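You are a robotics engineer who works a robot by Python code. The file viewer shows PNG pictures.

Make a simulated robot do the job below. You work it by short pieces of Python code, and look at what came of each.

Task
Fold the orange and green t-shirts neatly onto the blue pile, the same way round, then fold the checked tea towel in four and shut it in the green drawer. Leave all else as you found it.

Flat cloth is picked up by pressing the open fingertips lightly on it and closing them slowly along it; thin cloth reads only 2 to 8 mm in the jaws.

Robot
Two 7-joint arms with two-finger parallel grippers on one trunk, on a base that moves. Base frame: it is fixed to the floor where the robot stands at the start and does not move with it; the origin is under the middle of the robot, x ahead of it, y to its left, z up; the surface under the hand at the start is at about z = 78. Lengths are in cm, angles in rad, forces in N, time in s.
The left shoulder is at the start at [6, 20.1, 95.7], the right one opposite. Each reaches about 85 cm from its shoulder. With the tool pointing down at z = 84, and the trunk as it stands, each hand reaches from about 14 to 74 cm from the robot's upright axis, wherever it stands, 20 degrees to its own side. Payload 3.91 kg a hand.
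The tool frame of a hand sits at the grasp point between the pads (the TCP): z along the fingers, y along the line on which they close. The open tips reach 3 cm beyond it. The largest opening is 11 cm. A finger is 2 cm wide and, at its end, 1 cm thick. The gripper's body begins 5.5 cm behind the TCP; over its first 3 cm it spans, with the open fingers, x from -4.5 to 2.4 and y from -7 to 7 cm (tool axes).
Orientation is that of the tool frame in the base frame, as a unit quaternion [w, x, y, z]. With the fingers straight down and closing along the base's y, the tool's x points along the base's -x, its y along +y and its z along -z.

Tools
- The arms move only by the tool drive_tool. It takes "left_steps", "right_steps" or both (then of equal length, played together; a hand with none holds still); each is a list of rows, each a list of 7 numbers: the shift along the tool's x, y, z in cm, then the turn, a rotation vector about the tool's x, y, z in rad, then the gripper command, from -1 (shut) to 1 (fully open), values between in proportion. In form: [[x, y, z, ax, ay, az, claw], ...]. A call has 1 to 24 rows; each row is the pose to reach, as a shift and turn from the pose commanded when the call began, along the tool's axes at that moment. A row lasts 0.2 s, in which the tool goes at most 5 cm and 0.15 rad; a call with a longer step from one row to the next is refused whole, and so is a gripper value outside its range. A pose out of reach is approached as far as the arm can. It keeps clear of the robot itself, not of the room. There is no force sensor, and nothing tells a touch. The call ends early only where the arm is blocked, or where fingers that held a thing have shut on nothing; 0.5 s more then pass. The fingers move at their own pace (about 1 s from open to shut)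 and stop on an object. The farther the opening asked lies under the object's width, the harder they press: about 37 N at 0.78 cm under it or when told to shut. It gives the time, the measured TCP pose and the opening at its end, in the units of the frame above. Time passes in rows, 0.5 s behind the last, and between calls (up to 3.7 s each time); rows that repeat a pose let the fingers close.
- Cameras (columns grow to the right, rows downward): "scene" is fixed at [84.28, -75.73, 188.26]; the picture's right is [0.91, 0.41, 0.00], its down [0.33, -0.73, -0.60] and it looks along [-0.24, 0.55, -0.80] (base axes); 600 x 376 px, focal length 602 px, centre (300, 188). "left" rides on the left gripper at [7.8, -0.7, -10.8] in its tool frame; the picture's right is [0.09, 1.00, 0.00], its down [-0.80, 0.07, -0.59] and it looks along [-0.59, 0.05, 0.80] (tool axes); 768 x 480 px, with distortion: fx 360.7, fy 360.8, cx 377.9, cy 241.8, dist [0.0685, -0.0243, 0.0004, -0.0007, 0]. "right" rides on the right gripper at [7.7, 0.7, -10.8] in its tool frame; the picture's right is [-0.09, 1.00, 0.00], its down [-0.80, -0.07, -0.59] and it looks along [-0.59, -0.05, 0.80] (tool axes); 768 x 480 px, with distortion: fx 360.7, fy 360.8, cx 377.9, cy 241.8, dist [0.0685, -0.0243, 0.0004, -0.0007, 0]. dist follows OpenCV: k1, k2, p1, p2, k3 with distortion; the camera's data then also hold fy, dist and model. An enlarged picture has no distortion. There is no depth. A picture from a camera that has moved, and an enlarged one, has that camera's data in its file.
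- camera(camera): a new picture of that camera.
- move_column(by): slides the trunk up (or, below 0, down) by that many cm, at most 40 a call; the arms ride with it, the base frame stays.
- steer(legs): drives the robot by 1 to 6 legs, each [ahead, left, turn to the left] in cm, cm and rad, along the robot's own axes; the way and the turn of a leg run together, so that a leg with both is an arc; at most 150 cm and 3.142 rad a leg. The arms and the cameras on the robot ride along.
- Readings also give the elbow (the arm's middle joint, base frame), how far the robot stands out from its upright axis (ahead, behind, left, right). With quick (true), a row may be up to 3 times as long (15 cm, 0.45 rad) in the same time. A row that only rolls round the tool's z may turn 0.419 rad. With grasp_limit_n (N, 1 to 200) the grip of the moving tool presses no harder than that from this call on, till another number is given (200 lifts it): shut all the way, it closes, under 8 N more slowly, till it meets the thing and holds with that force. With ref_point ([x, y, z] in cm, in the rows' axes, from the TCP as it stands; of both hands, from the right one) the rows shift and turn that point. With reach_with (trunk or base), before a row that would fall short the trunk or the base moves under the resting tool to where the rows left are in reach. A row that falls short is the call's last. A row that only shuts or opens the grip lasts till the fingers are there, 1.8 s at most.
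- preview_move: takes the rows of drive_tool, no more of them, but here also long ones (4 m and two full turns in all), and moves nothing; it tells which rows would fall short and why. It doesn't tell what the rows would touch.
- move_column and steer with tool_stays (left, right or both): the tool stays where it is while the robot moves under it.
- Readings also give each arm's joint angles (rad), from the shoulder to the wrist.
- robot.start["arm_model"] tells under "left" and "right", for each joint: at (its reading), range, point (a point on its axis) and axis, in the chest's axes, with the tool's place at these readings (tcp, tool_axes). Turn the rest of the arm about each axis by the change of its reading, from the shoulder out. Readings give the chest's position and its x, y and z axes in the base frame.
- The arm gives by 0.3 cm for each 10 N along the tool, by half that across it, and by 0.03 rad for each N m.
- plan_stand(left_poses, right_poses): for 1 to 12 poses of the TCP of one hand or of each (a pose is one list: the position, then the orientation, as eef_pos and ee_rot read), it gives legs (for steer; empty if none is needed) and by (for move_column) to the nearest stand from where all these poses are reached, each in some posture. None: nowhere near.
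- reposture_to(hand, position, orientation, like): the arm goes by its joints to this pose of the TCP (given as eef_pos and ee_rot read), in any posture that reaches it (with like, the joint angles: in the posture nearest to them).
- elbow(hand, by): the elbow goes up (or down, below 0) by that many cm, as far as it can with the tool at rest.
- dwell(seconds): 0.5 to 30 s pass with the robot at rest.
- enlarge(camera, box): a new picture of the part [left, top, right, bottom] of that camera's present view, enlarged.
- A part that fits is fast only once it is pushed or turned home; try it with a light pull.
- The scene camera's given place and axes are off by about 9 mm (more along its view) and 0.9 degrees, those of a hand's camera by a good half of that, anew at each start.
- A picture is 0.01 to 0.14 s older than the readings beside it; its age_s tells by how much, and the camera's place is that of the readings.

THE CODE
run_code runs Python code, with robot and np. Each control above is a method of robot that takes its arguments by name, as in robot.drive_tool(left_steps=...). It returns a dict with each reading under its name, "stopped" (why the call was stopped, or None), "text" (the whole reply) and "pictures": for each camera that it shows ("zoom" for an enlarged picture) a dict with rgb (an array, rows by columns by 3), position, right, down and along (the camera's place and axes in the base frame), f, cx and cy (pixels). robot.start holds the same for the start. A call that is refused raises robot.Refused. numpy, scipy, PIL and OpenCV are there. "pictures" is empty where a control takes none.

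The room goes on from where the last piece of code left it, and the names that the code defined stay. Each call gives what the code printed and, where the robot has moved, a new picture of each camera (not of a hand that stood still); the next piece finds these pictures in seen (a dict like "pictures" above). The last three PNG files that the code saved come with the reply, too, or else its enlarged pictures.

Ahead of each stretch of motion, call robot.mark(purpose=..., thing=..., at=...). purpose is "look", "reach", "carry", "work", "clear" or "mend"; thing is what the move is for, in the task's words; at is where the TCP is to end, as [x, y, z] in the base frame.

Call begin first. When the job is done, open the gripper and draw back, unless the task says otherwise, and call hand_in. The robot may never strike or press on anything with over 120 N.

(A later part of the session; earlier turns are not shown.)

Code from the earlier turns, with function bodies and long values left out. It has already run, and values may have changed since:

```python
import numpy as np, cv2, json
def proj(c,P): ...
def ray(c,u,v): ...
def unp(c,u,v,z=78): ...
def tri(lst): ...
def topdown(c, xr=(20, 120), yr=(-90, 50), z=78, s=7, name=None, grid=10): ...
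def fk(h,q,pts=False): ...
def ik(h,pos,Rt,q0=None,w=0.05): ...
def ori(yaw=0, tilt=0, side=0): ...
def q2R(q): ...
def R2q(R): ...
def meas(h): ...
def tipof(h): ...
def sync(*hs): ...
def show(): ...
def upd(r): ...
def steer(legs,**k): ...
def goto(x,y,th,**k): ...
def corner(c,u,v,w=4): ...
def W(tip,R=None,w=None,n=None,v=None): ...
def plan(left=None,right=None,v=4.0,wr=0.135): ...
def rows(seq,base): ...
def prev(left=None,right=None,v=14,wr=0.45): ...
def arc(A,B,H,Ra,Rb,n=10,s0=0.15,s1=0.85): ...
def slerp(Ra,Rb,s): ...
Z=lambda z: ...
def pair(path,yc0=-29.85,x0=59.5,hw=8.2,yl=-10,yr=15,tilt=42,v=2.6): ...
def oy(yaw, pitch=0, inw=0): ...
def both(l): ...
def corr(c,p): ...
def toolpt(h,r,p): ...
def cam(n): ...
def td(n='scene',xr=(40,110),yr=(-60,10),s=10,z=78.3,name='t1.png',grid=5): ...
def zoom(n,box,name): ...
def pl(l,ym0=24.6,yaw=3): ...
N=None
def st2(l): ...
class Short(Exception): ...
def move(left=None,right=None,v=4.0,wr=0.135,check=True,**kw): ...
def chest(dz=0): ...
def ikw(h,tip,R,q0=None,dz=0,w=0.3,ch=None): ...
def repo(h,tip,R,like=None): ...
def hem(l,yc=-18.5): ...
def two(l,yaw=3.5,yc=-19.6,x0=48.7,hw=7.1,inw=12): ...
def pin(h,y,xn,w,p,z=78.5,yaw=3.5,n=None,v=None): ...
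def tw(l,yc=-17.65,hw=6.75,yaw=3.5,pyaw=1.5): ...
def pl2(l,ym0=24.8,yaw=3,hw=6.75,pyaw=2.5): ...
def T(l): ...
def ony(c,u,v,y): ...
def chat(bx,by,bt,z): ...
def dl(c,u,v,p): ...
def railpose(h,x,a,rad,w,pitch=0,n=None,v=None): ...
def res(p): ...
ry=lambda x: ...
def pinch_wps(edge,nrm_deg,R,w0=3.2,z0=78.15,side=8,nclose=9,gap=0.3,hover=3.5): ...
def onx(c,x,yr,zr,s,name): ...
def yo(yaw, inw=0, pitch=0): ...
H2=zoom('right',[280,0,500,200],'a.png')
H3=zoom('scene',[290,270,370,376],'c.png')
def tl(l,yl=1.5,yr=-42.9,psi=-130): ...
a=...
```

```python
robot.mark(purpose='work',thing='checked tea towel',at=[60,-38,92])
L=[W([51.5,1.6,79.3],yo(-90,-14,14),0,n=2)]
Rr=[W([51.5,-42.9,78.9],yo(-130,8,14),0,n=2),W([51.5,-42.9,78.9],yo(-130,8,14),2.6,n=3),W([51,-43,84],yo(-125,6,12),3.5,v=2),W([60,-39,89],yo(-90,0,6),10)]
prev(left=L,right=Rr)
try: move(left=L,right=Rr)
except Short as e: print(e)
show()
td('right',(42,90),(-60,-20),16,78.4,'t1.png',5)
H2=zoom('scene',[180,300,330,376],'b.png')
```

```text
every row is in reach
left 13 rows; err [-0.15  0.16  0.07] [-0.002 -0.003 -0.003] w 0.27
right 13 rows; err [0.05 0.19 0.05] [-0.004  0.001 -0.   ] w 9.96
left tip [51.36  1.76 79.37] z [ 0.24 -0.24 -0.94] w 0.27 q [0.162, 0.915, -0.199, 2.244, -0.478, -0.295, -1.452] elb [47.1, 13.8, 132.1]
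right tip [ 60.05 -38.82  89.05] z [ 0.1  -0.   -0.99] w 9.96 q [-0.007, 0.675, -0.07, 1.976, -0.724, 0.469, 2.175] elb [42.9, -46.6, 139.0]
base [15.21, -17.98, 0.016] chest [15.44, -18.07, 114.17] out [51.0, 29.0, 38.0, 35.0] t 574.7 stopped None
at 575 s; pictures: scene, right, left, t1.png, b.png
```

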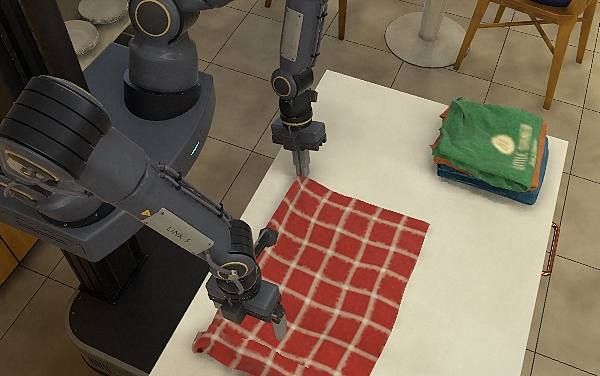

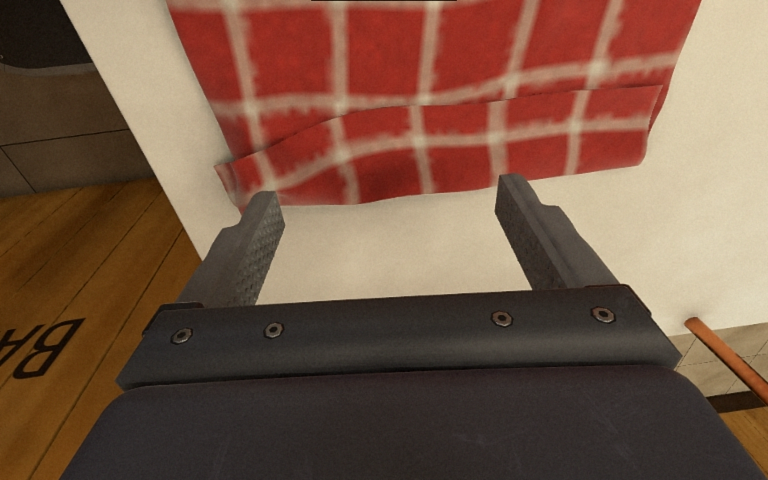

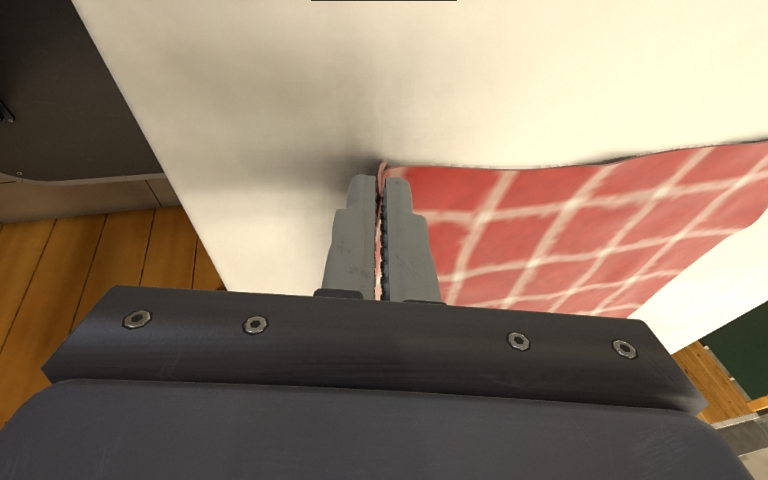

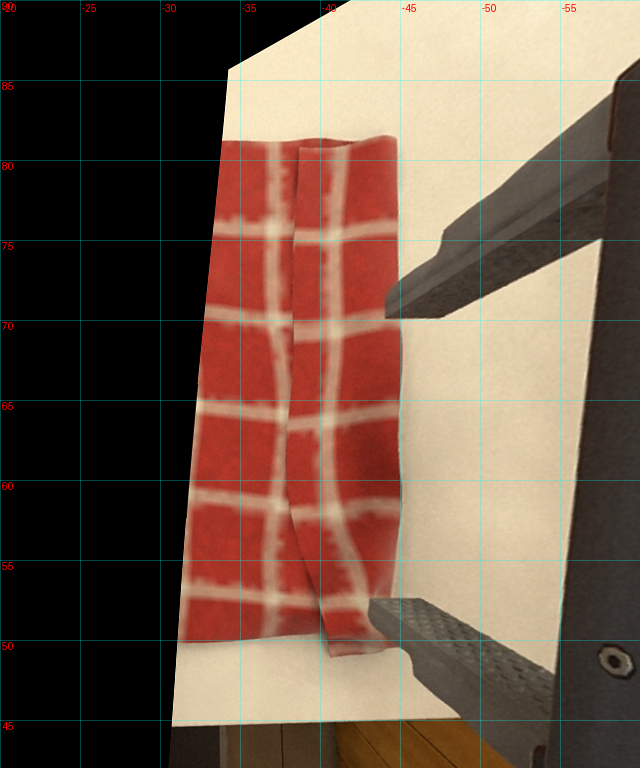

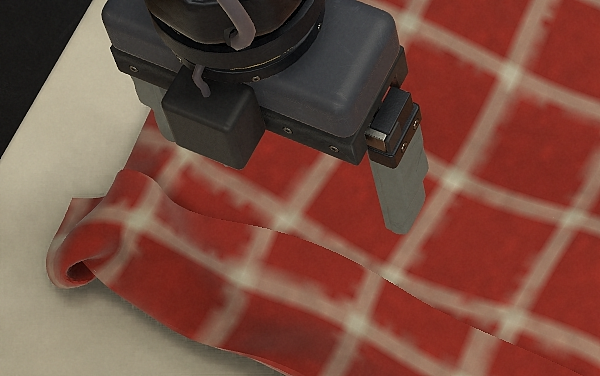

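```python
robot.mark(purpose='work',thing='checked tea towel',at=[69,-55,82])
Rw=yo(-90,10,0)
Rr=[W([68.5,-35,82.5],Rw,10.5),W([68.5,-35.3,78.7],Rw,10.5,n=3),W([68.5,-54,78.6],Rw,10.5,v=1.8),W([66,-51,84],Rw,10.5,v=3),W([60,-42,86],Rw,10.5)]
prev(right=Rr)
move(right=Rr); show()
td('right',(42,90),(-62,-22),16,78.4,'t1.png',5)
```

```text
every row is in reach
right 23 rows; err [ 0.02  0.09 -0.02] [-0.005  0.    -0.001] w 10.47
left tip [51.37  1.74 79.37] z [ 0.24 -0.24 -0.94] w 0.27 q [0.162, 0.916, -0.199, 2.244, -0.478, -0.295, -1.45] elb [47.1, 13.8, 132.1]
right tip [ 60.02 -41.92  85.97] z [ 0.    0.17 -0.99] w 10.47 q [0.396, 0.756, 0.194, 1.845, -0.581, 0.578, 1.826] elb [43.3, -54.6, 134.3]
base [15.21, -17.98, 0.016] chest [15.44, -18.1, 114.18] out [51.0, 29.0, 38.0, 44.0] t 579.8 stopped None
at 580 s; pictures: scene, right, t1.png
```

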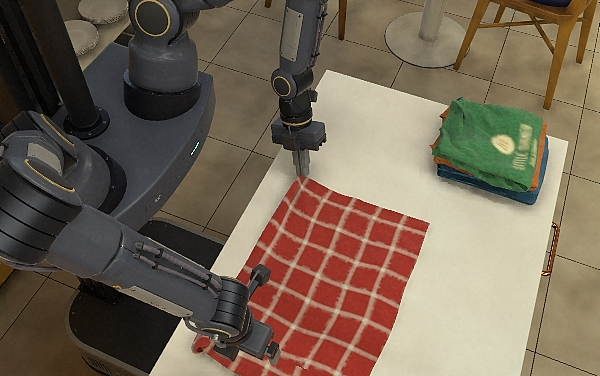

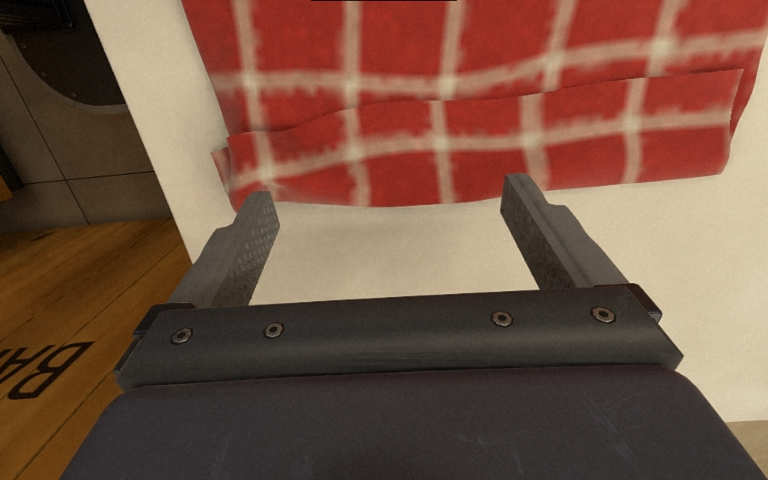

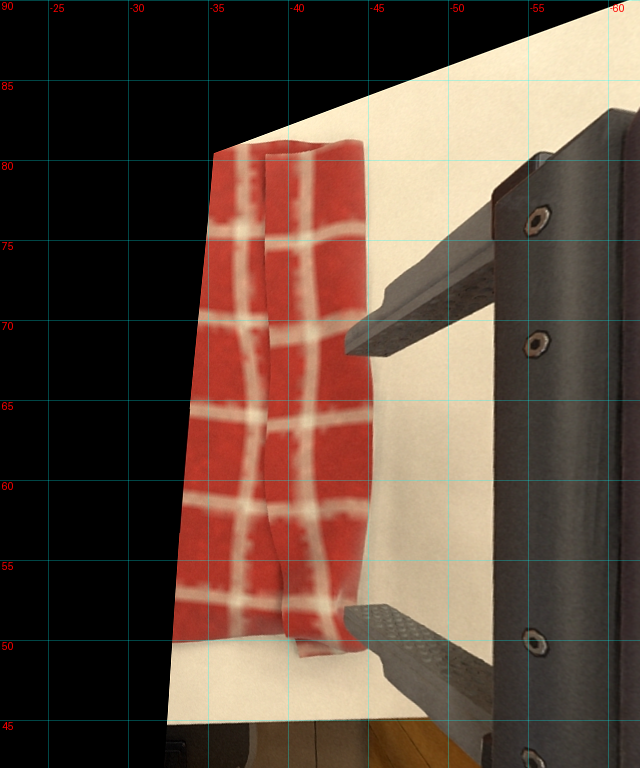

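```python
robot.mark(purpose='work',thing='checked tea towel',at=[68,-55,82])
Rw=yo(-78,0,0)
Rr=[W([63.5,-35.8,81],Rw,9.5),W([63.7,-36.3,78.2],Rw,9.5,n=3),W([68.2,-54,78.15],Rw,9.5,v=1.6),W([67,-52,83],Rw,9.5,v=3),W([63,-46,87],yo(-85,8,0),9.5)]
prev(right=Rr)
move(right=Rr); show()
td('right',(42,90),(-62,-22),16,78.4,'t1.png',5)
```

```text
every row is in reach
right 23 rows; err [0.09 0.13 0.02] [-0.006  0.     0.001] w 9.48
left tip [51.38  1.74 79.36] z [ 0.24 -0.24 -0.94] w 0.27 q [0.162, 0.918, -0.199, 2.243, -0.478, -0.295, -1.452] elb [47.1, 13.8, 132.1]
right tip [ 63.09 -45.89  87.02] z [-0.    0.13 -0.99] w 9.48 q [0.461, 0.77, 0.237, 1.703, -0.595, 0.703, 1.67] elb [43.0, -55.9, 133.5]
base [15.21, -17.98, 0.016] chest [15.45, -18.11, 114.22] out [54.0, 29.0, 38.0, 46.0] t 584.8 stopped None
at 585 s; pictures: scene, right, t1.png
```

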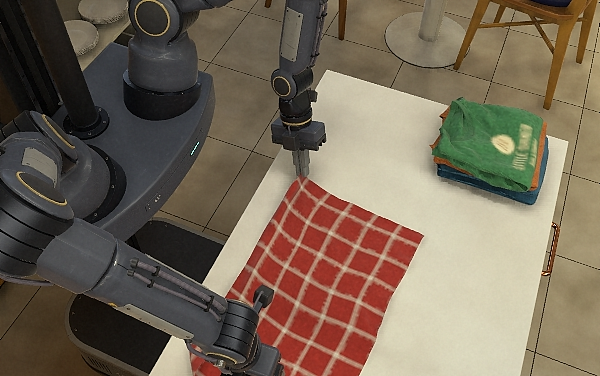

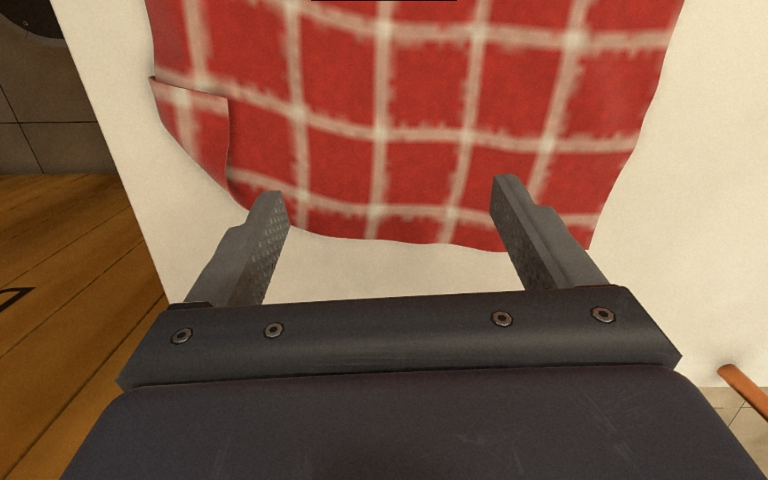

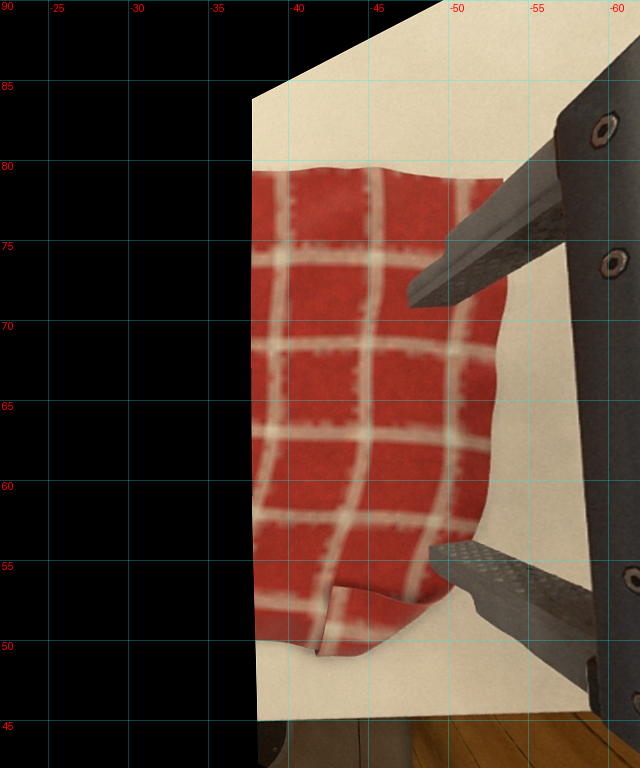

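```python
J1=zoom('right',[120,50,300,230],'a.png')
robot.mark(purpose='reach',thing='checked tea towel',at=[52,-44,86])
Rr=[W([52.3,-43.8,83],yo(-15,0,3),3.0)]
prev(right=Rr); move(right=Rr,wr=0.148); show()
J2=zoom('right',[280,70,500,230],'b.png')
```

```text
every row is in reach
right 9 rows; err [ 0.08  0.14 -0.01] [0.004 0.003 0.003] w 3.0
left tip [51.37  1.73 79.37] z [ 0.24 -0.24 -0.94] w 0.27 q [0.162, 0.915, -0.199, 2.243, -0.478, -0.293, -1.45] elb [47.1, 13.8, 132.1]
right tip [ 52.37 -43.65  82.99] z [ 0.05  0.   -1.  ] w 3.0 q [0.339, 0.735, 0.072, 2.154, -1.318, 0.377, 1.251] elb [43.2, -53.4, 135.2]
base [15.21, -17.98, 0.016] chest [15.43, -18.11, 114.17] out [41.0, 29.0, 38.0, 43.0] t 587.2 stopped None
at 587 s; pictures: scene, right, a.png, b.png
```

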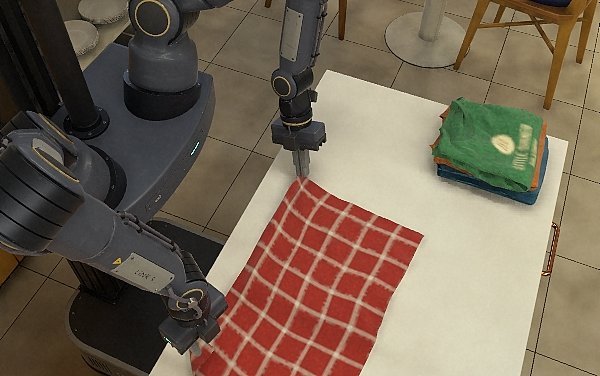

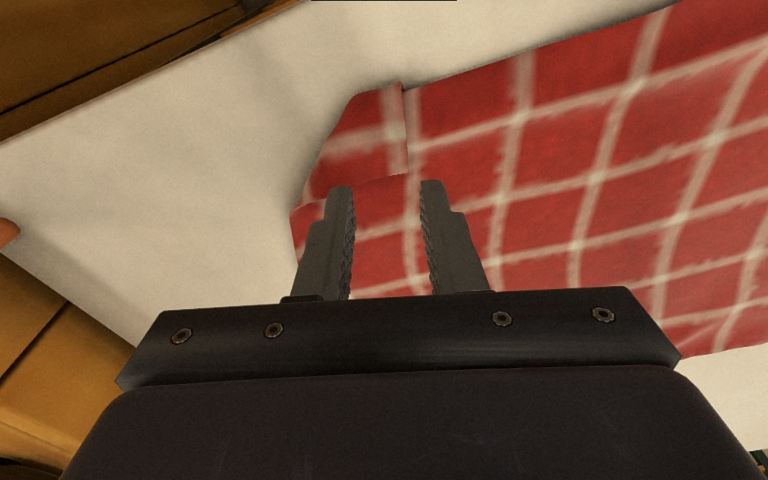

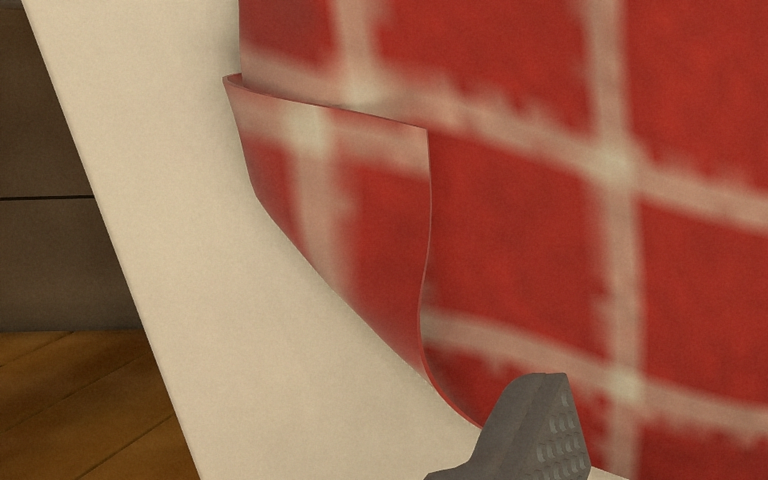

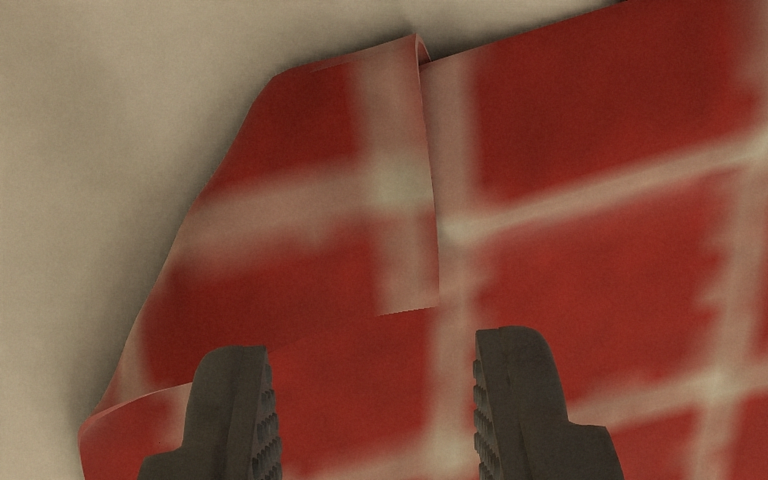

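```python
for nm,a,b in (('tip',(427,129),(438,306)),('wrap',(223,77),(416,34)),('cross',(308,125),(398,185)),('fold corner',(256,195),(273,76)),('base cross',(362,92),(452,230)),('base cross2',(618,163),(432,455))):
    print(nm,T([(J1,)+a,(J2,)+b]))
td('scene',(42,95),(-55,10),11,78.3,'t1.png',5)
```

```text
tip (array([ 53.6, -42.7,  78.8]), array([0.08, 0.08]))
wrap (array([ 49. , -41.6,  78.3]), array([0.09, 0.09]))
cross (array([ 51. , -42.6,  79. ]), array([0.05, 0.05]))
fold corner (array([ 48.9, -44.2,  78.1]), array([0.18, 0.18]))
base cross (array([ 52.2, -42. ,  78.7]), array([0.03, 0.03]))
base cross2 (array([ 57.7, -43.7,  77.7]), array([0.09, 0.09]))
at 587 s; pictures: t1.png
```

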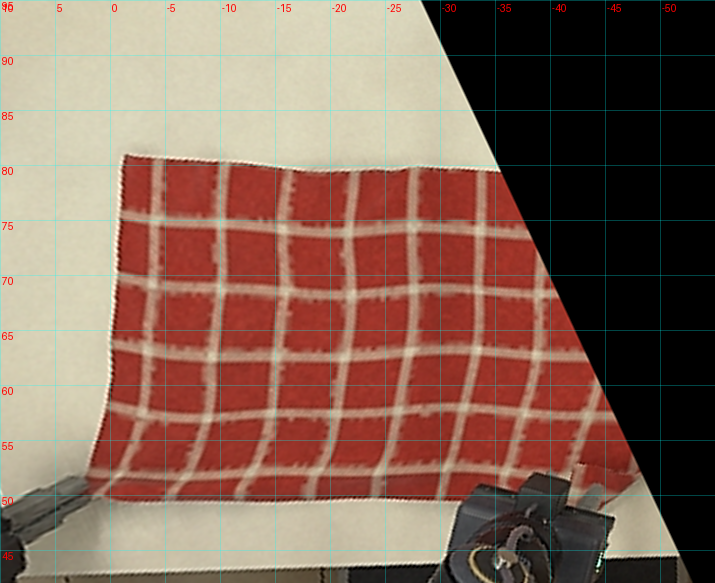

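```python
app,clo=pinch_wps([52.35,-42.45],258,ori(-12,0,-3),w0=3.0,z0=78.35,side=3,hover=2,gap=0.5)
robot.mark(purpose='reach',thing='checked tea towel',at=[52,-45,81.5])
move(right=app+clo)
J2=zoom('right',[280,90,500,230],'a.png')
robot.mark(purpose='work',thing='checked tea towel',at=[51,-47,86])
try: move(right=[W([51,-47,82.5],yo(-20,0,0),0,v=1.5)])
except Short as e: print(e)
show()
J2=zoom('right',[250,40,550,240],'b.png')
```

```text
right 16 rows; err [0.12 0.03 0.44] [-0.008 -0.001  0.001] w 0.18
right 4 rows; err [0.05 0.11 0.07] [-0.002  0.    -0.003] w 0.18
left tip [51.35  1.72 79.39] z [ 0.24 -0.24 -0.94] w 0.27 q [0.162, 0.918, -0.199, 2.243, -0.478, -0.295, -1.452] elb [47.1, 13.8, 132.1]
right tip [ 51.05 -46.9   82.57] z [-0. -0. -1.] w 0.18 q [0.454, 0.721, 0.093, 2.128, -1.21, 0.414, 1.136] elb [42.0, -55.6, 134.7]
base [15.21, -17.98, 0.016] chest [15.41, -18.12, 114.24] out [41.0, 29.0, 38.0, 45.0] t 591.6 stopped None
at 592 s; pictures: scene, right, a.png, b.png
```

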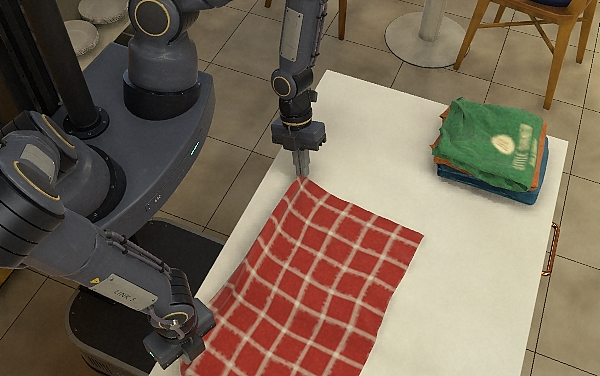

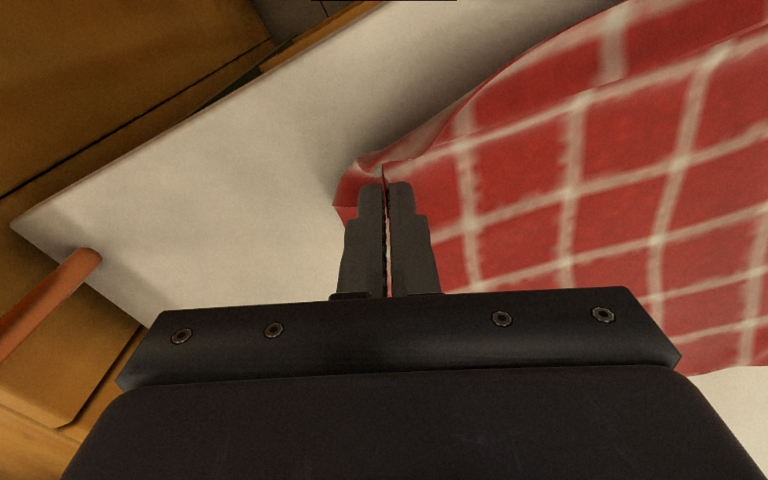

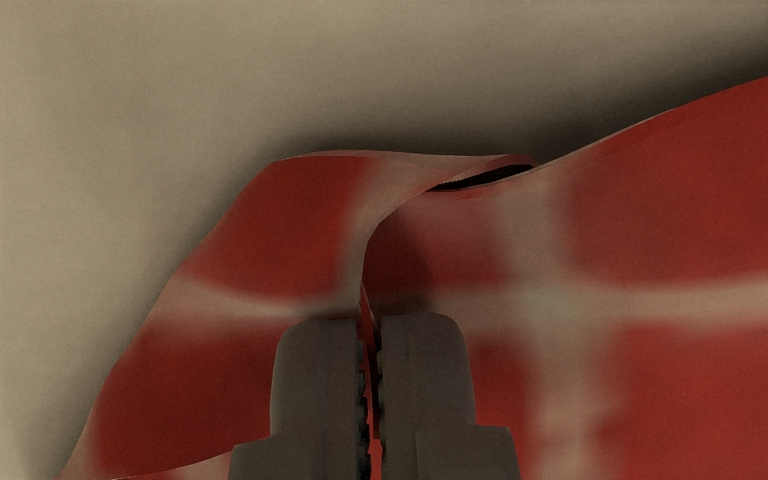

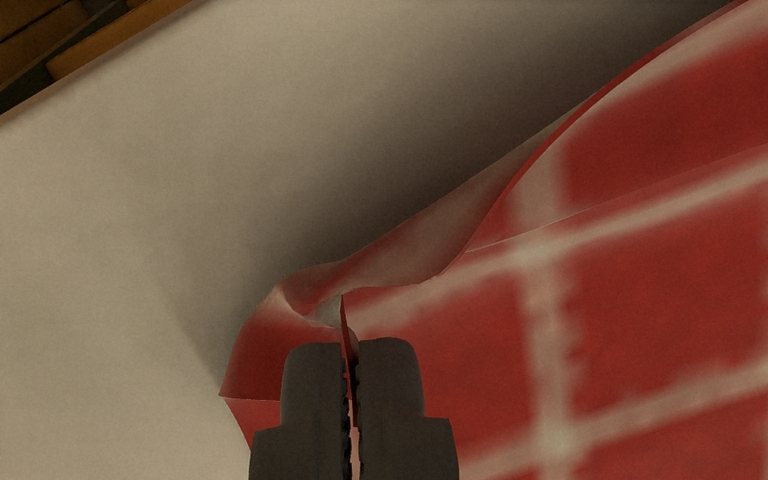

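```python
robot.mark(purpose='work',thing='checked tea towel',at=[71,-27,87])
L=[W([53.5,1.2,83.3],yo(-90,-12,12),0,v=2),W([63.5,-0.8,88],yo(-90,-10,0),0,v=2),W([71,-2.2,84],yo(-90,-8,-8),0,v=2)]
Rr=[W([51.5,-48.0,86.3],yo(-55,2,4),0),W([62,-50.2,90.3],yo(-90,4,0),0),W([71.5,-51.6,85],yo(-92,4,-3),0)]
prev(left=L+[W([75.4,-2.9,79.5],yo(-90,-8,-12),0)],right=Rr+[W([76.4,-52.1,79.5],yo(-92,4,-5),0)])
move(left=L,right=Rr); show()
td('scene',(42,95),(-55,10),11,78.4,'t1.png',5)
```

```text
every row is in reach
left 16 rows; err [-0.12  0.14  0.03] [-0.003  0.001  0.003] w 0.27
right 16 rows; err [0.05 0.12 0.02] [-0.002 -0.004 -0.   ] w 0.18
left tip [70.87 -2.07 84.03] z [-0.14 -0.14 -0.98] w 0.27 q [0.017, 1.126, 0.007, 1.213, -0.264, 0.958, -1.396] elb [51.2, 8.2, 127.7]
right tip [ 71.57 -51.49  85.02] z [-0.05  0.07 -1.  ] w 0.18 q [0.422, 0.99, 0.185, 1.223, -0.541, 0.96, 1.63] elb [47.7, -54.9, 127.6]
base [15.21, -17.98, 0.016] chest [15.55, -18.14, 114.14] out [64.0, 29.0, 32.0, 44.0] t 595.4 stopped None
at 595 s; pictures: scene, right, left, t1.png
```

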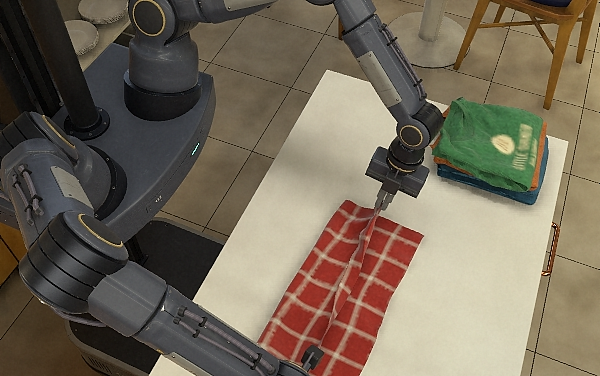

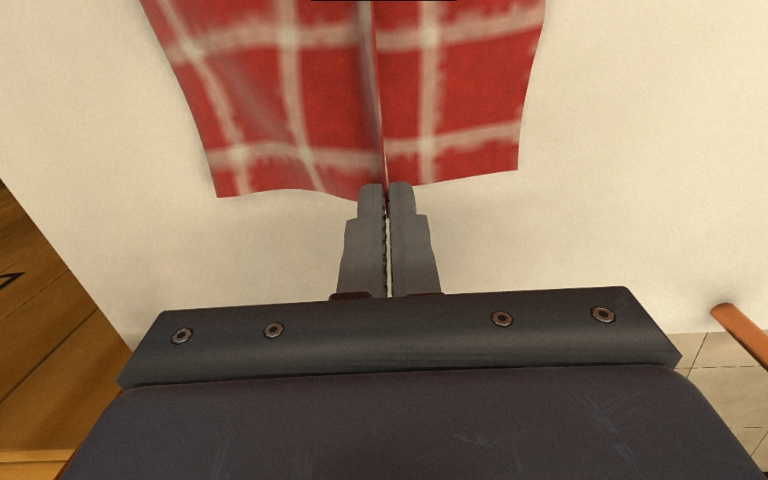

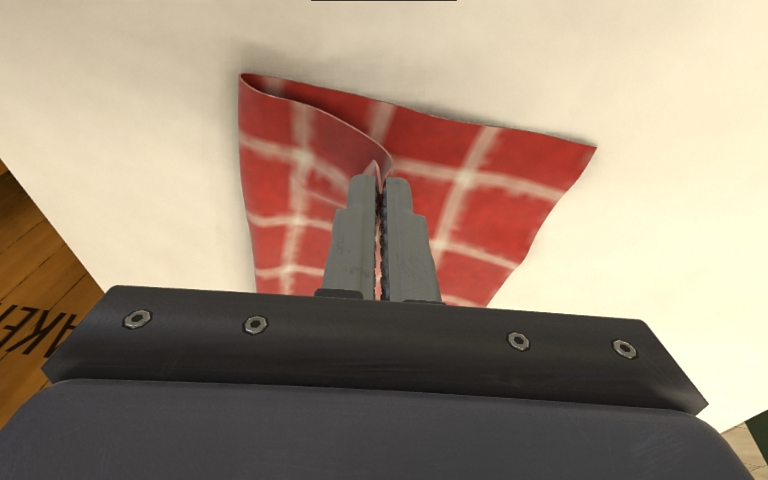

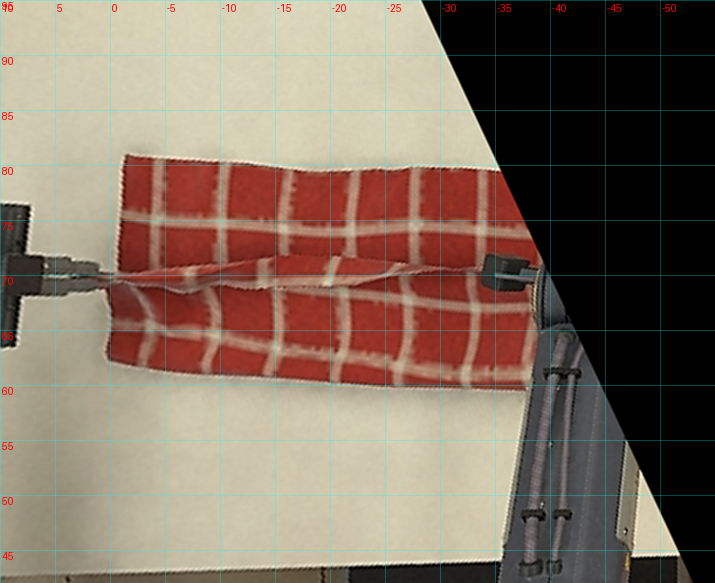

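```python
robot.mark(purpose='work',thing='checked tea towel',at=[76,-27,82])
Rl=yo(-90,-6,-10); Rq=yo(-92,3,-4)
L=[W([75.0,-2.8,80.6],Rl,0,v=1.5),W([75.3,-2.9,79.0],Rl,0,v=1.0)]
Rr=[W([75.8,-52.1,80.8],Rq,0),W([76.2,-52.1,78.9],Rq,0)]
move(left=L,right=Rr); show()
td('scene',(50,95),(-50,10),12,78.4,'t1.png',5)
```

```text
left 6 rows; err [0.01 0.1  0.24] [-0.006 -0.001  0.003] w 0.3
right 6 rows; err [0.07 0.06 0.03] [-0.  0. -0.] w 0.18
left tip [75.32 -2.82 79.24] z [-0.17 -0.11 -0.98] w 0.3 q [0.014, 1.379, 0.002, 0.833, -0.269, 1.119, -1.421] elb [54.0, 5.4, 120.1]
right tip [ 76.27 -52.04  78.93] z [-0.07  0.05 -1.  ] w 0.18 q [0.396, 1.258, 0.164, 0.852, -0.531, 1.059, 1.559] elb [51.5, -52.8, 119.6]
base [15.21, -17.98, 0.016] chest [15.52, -18.15, 114.14] out [69.0, 29.0, 29.0, 43.0] t 597.3 stopped None
at 597 s; pictures: scene, right, left, t1.png
```

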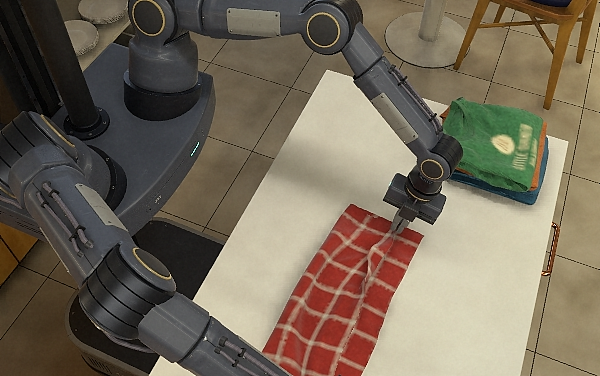

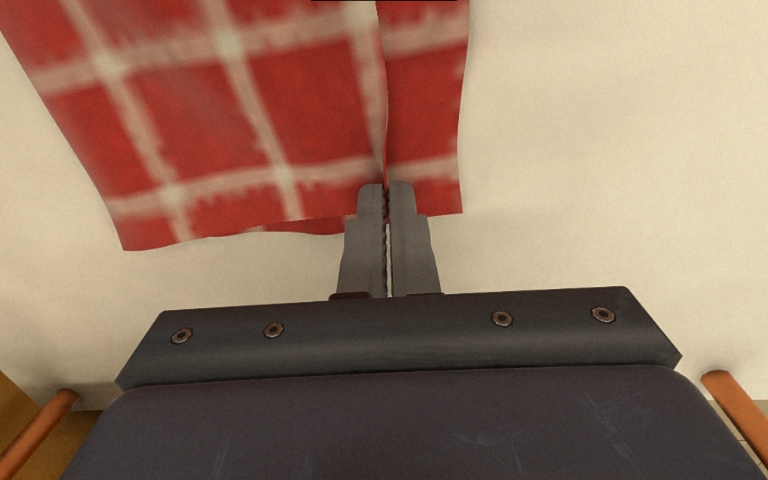

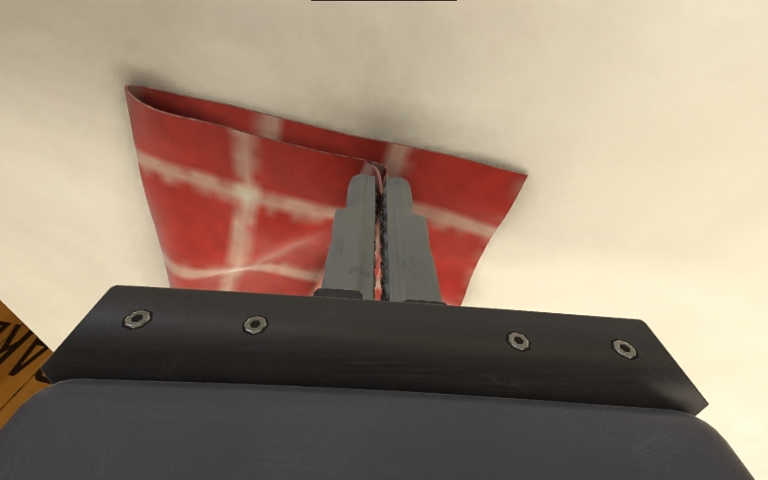

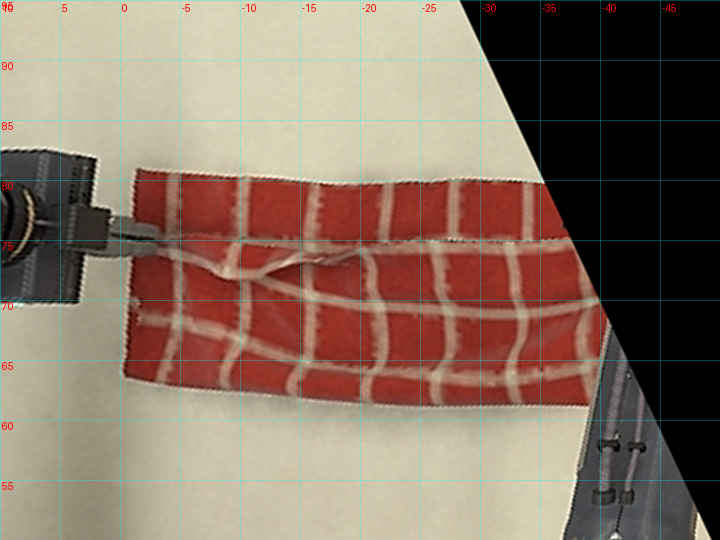

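```python
robot.mark(purpose='work',thing='checked tea towel',at=[80,-27,87])
Rl=yo(-90,-3,4); Rq=yo(-92,2,6)
L=[W([76.0,-2.9,79.1],yo(-90,-5,-6),0,n=1),W([76.6,-2.9,79.1],yo(-90,-4,0),2.6,n=3),W([83.5,-3.0,79.0],Rl,2.6,v=1.2),W([82,-5,84],yo(-90,-5,6),2.6,v=3)]
Rr=[W([76.9,-52.1,78.95],yo(-92,3,-2),0),W([77.4,-52.1,79.0],yo(-92,2,3),2.6),W([81.7,-52.1,78.95],yo(-92,2,10),2.6),W([80,-49,84],yo(-92,2,10),2.6)]
prev(left=L,right=Rr)
try: move(left=L,right=Rr)
except Short as e: print(e)
show()
td('scene',(50,95),(-50,10),12,78.4,'t1.png',5)
```

```text
every row is in reach
left 12 rows; err [-0.08  0.14 -0.04] [0.002 0.    0.003] w 2.61
right 12 rows; err [-0.03  0.14  0.03] [ 0.002 -0.002  0.001] w 2.61
left tip [81.92 -4.85 83.96] z [ 0.1  -0.08 -0.99] w 2.61 q [-0.065, 1.297, -0.017, 0.873, -0.319, 0.906, -1.36] elb [53.3, 3.9, 123.5]
right tip [ 79.98 -48.85  84.03] z [ 0.18  0.04 -0.98] w 2.61 q [0.34, 1.094, 0.169, 1.091, -0.585, 0.777, 1.691] elb [50.2, -52.3, 125.3]
base [15.21, -17.98, 0.016] chest [15.56, -18.14, 114.17] out [72.0, 29.0, 29.0, 42.0] t 600.7 stopped None
at 601 s; pictures: scene, right, left, t1.png
```

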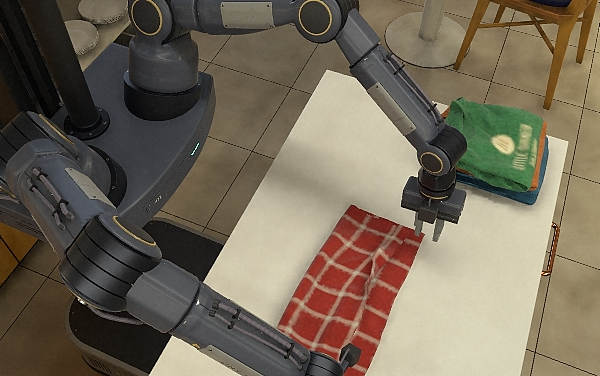

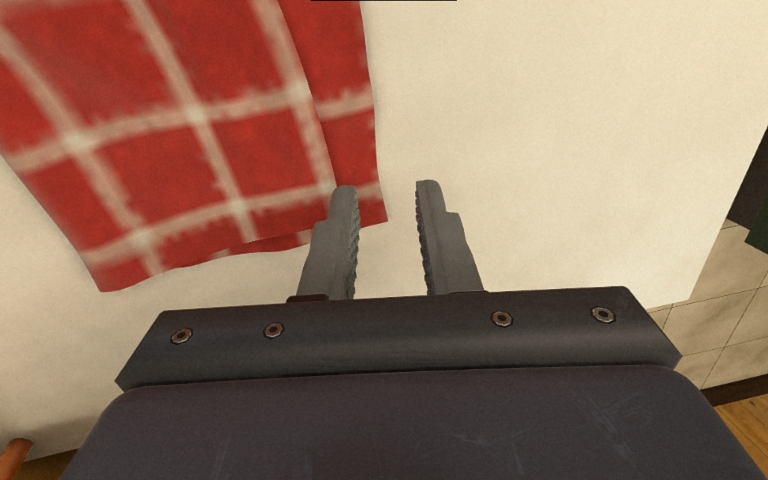

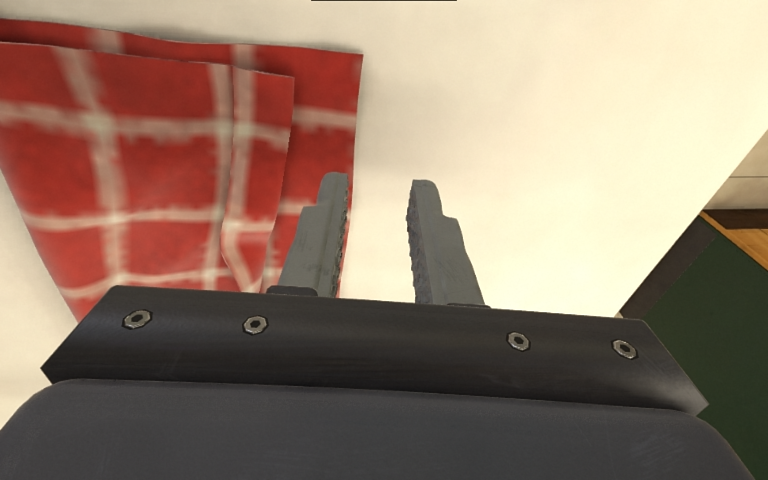

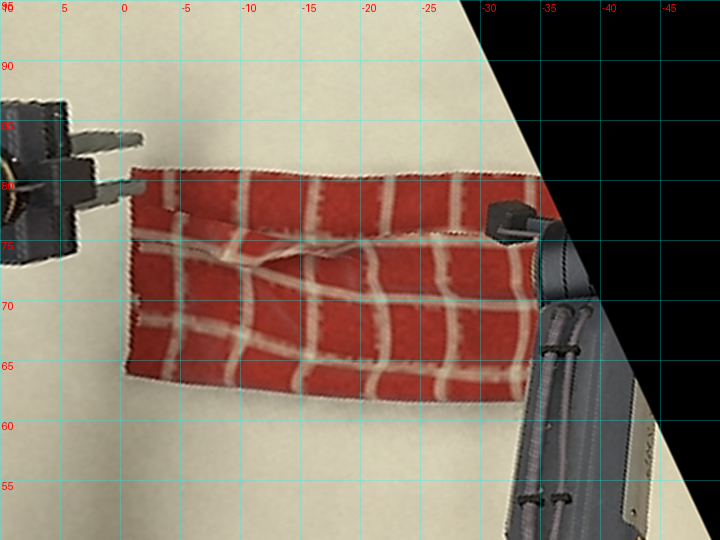

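```python
robot.mark(purpose='work',thing='checked tea towel',at=[75,-26,87])
L=[W([74.5,-14.5,84.5],yo(-90,-3,0),3.0)]
Rr=[W([75,-38.5,84.5],yo(-90,0,0),3.0)]
move(left=L,right=Rr); show()
K1=zoom('left',[220,0,540,200],'a.png')
K2=zoom('right',[220,0,540,200],'b.png')
K3=zoom('scene',[320,215,440,330],'c.png')
```

```text
left 4 rows; err [-0.06  0.16  0.03] [ 0.001 -0.003  0.003] w 2.91
right 4 rows; err [0.01 0.1  0.06] [-0.001 -0.001 -0.   ] w 2.91
left tip [ 74.45 -14.33  84.53] z [ 0.   -0.05 -1.  ] w 2.91 q [-0.267, 1.255, -0.045, 1.086, -0.318, 0.897, -1.124] elb [51.9, -1.6, 127.0]
right tip [ 75.01 -38.4   84.56] z [ 0. -0. -1.] w 2.91 q [0.11, 1.089, 0.093, 1.215, -0.571, 0.894, 1.895] elb [51.5, -46.0, 127.8]
base [15.21, -17.98, 0.016] chest [15.56, -18.14, 114.17] out [65.0, 29.0, 29.0, 36.0] t 602.1 stopped None
at 602 s; pictures: scene, right, left, a.png, b.png, c.png
```

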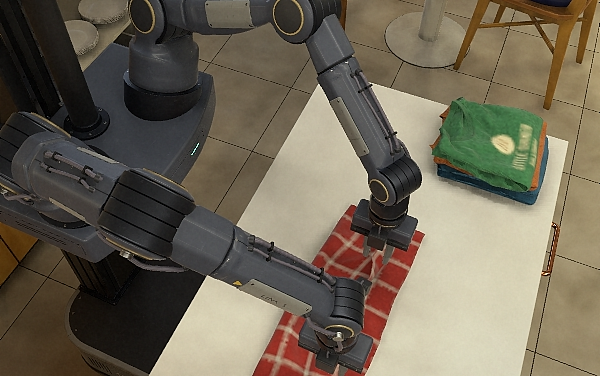

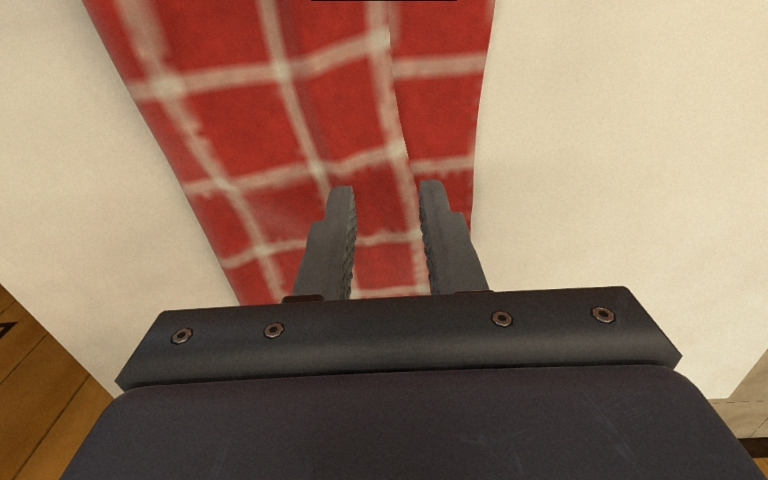

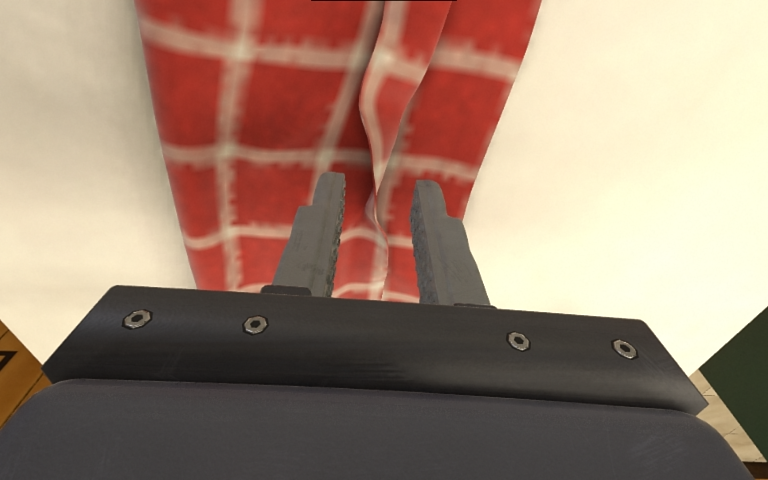

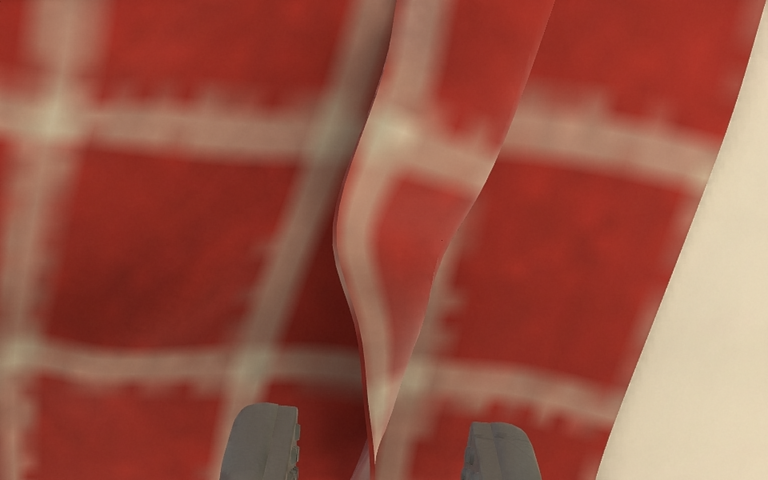

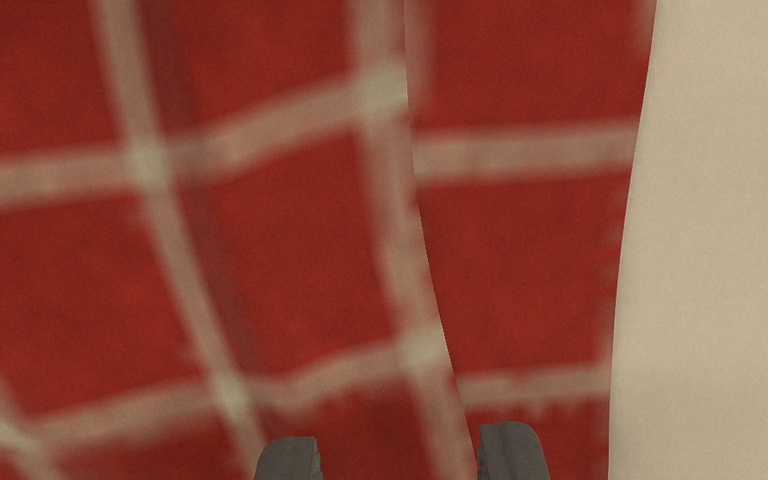

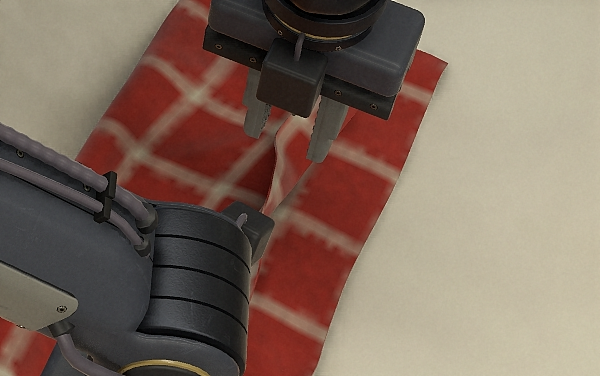

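```python
p=unp(K1,245,365,78.7); print('L x1',np.round(p,1),'edge',[ony(K1,378,440,p[1]+d) for d in (-0.5,0,0.5)])
p=unp(K1,325,135,78.7); print('L x1 s2',np.round(p,1),'edge',[ony(K1,368,125,p[1]+d) for d in (-0.5,0,0.5)])
p=unp(K2,230,395,78.7); print('R x1',np.round(p,1),'edge',[ony(K2,442,340,p[1]+d) for d in (-0.5,0,0.5)])
p=unp(K2,148,165,78.7); print('R x1',np.round(p,1),'edge',[ony(K2,408,85,p[1]+d) for d in (-0.5,0,0.5)])
print('far edge',np.round(unp(K1,615,410,78.3),1),np.round(unp(K2,612,380,78.3),1))
```

```text
L x1 [ 71.2 -15.5  78.7] edge [array([ 74.5, -16. ,  80.8]), array([ 74.4, -15.5,  81.7]), array([ 74.4, -15. ,  82.5])]
L x1 s2 [ 72.9 -10.4  78.7] edge [array([ 73.8, -10.9,  75.2]), array([ 73.7, -10.4,  77.5]), array([73.7, -9.9, 79.8])]
R x1 [ 70.9 -39.2  78.7] edge [array([ 76.5, -39.7,  75. ]), array([ 76.4, -39.2,  76.2]), array([ 76.3, -38.7,  77.4])]
R x1 [ 70.1 -33.8  78.7] edge [array([ 76. , -34.3,  67.3]), array([ 75.9, -33.8,  70.9]), array([ 75.9, -33.3,  74.5])]
far edge [ 80.4 -16.1  78.3] [ 80.6 -39.8  78.3]
at 602 s; pictures: none, as the robot has not moved
```

```python
robot.mark(purpose='reach',thing='checked tea towel',at=[74,-27,82.5])
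Rl=yo(-90,-3,0); Rq=yo(-90,0,2)
xi=73.6; w0=3.2
L=[W([74.5,-15.3,83],Rl,3.0,n=1),W([74.5,-15.3,79.9],Rl,3.0,n=3)]+[W([74.5,-15.3,79.9],Rl,3.0*(1-k/8),n=1) for k in range(1,9)]+[W(None,None,0,n=3)]
Rr=[W([xi+w0/2,-38.5,82],Rq,w0,n=1),W([xi+w0/2,-38.5,78.5],Rq,w0,n=3)]+[W([xi+w0*(1-k/8)/2,-38.5,78.5+0.1*k/8],Rq,w0*(1-k/8),n=1) for k in range(1,9)]+[W(None,None,0,n=3)]
move(left=L,right=Rr); show()
```

```text
left 15 rows; err [-0.12  0.14  0.05] [0.004 0.003 0.003] w 0.18
right 15 rows; err [0.01 0.11 0.02] [ 0.001 -0.     0.003] w 0.0
left tip [ 74.37 -15.14  79.95] z [-0.   -0.05 -1.  ] w 0.18 q [-0.255, 1.365, -0.049, 1.025, -0.325, 0.855, -1.117] elb [52.9, -2.7, 123.6]
right tip [ 73.62 -38.39  78.62] z [ 0.04  0.   -1.  ] w 0.0 q [0.14, 1.173, 0.063, 1.274, -0.634, 0.717, 1.951] elb [52.6, -46.1, 125.1]
base [15.21, -17.98, 0.016] chest [15.55, -18.15, 114.2] out [65.0, 29.0, 29.0, 36.0] t 605.2 stopped None
at 605 s; pictures: scene, right, left
```

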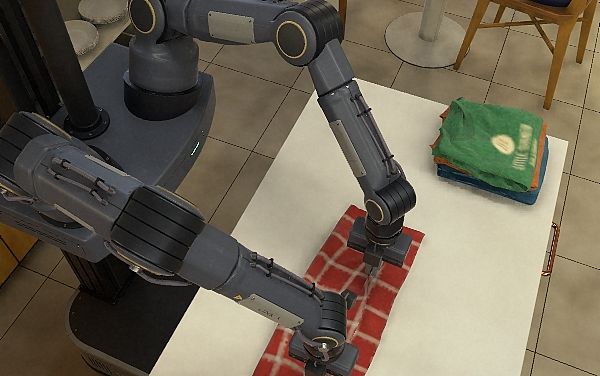

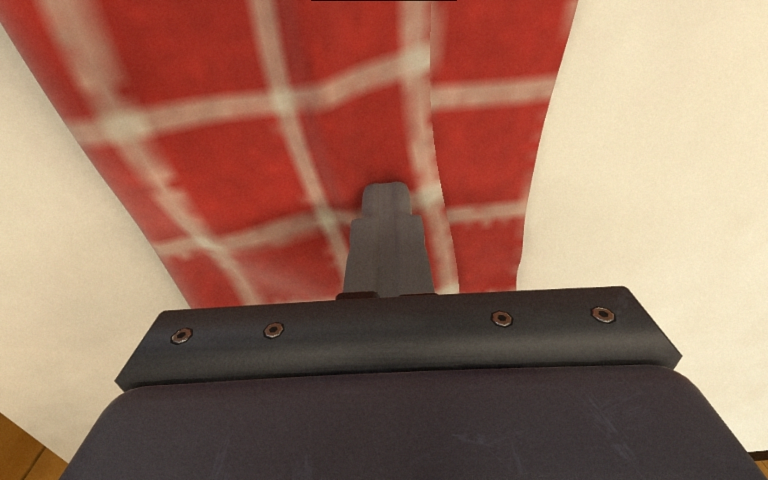

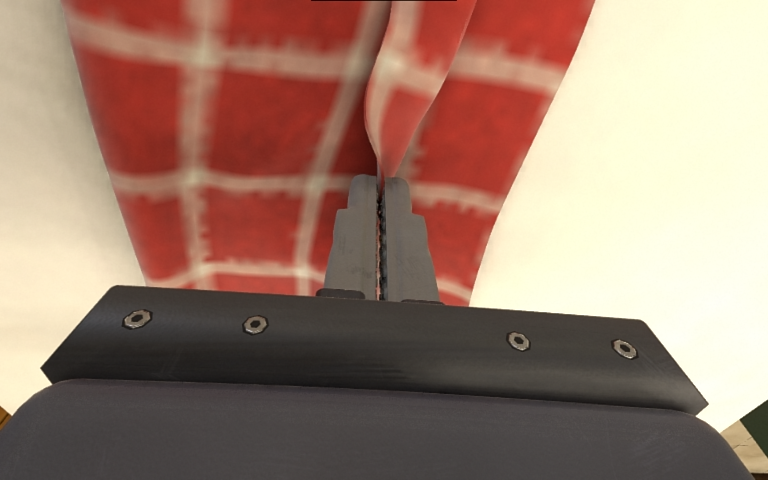

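```python
robot.mark(purpose='work',thing='checked tea towel',at=[78.7,-15.3,82.5])
L=[W([73.5,-15.3,84],yo(-90,-3,0),0,v=2),W([73.2,-15.5,88.3],yo(-90,-3,-3),0,v=2)]
Rr=[W([73.6,-38.8,83.5],yo(-90,0,0),1.5),W([73.6,-40,88],yo(-90,0,0),3.0)]
move(left=L,right=Rr); show()
K3=zoom('scene',[300,190,460,340],'c.png')
```

```text
left 6 rows; err [-0.1   0.1   0.09] [0.003 0.    0.003] w 0.18
right 6 rows; err [0.03 0.12 0.1 ] [ 0.    -0.003  0.003] w 3.03
left tip [ 73.1  -15.39  88.39] z [-0.05 -0.05 -1.  ] w 0.18 q [-0.295, 1.196, -0.021, 1.086, -0.298, 1.018, -1.112] elb [51.0, -1.6, 129.0]
right tip [ 73.64 -39.88  88.1 ] z [ 0.  0. -1.] w 3.03 q [0.136, 0.981, 0.122, 1.3, -0.579, 0.922, 1.888] elb [49.6, -47.6, 130.6]
base [15.21, -17.98, 0.016] chest [15.53, -18.15, 114.18] out [65.0, 29.0, 29.0, 37.0] t 606.9 stopped None
at 607 s; pictures: scene, right, left, c.png
```

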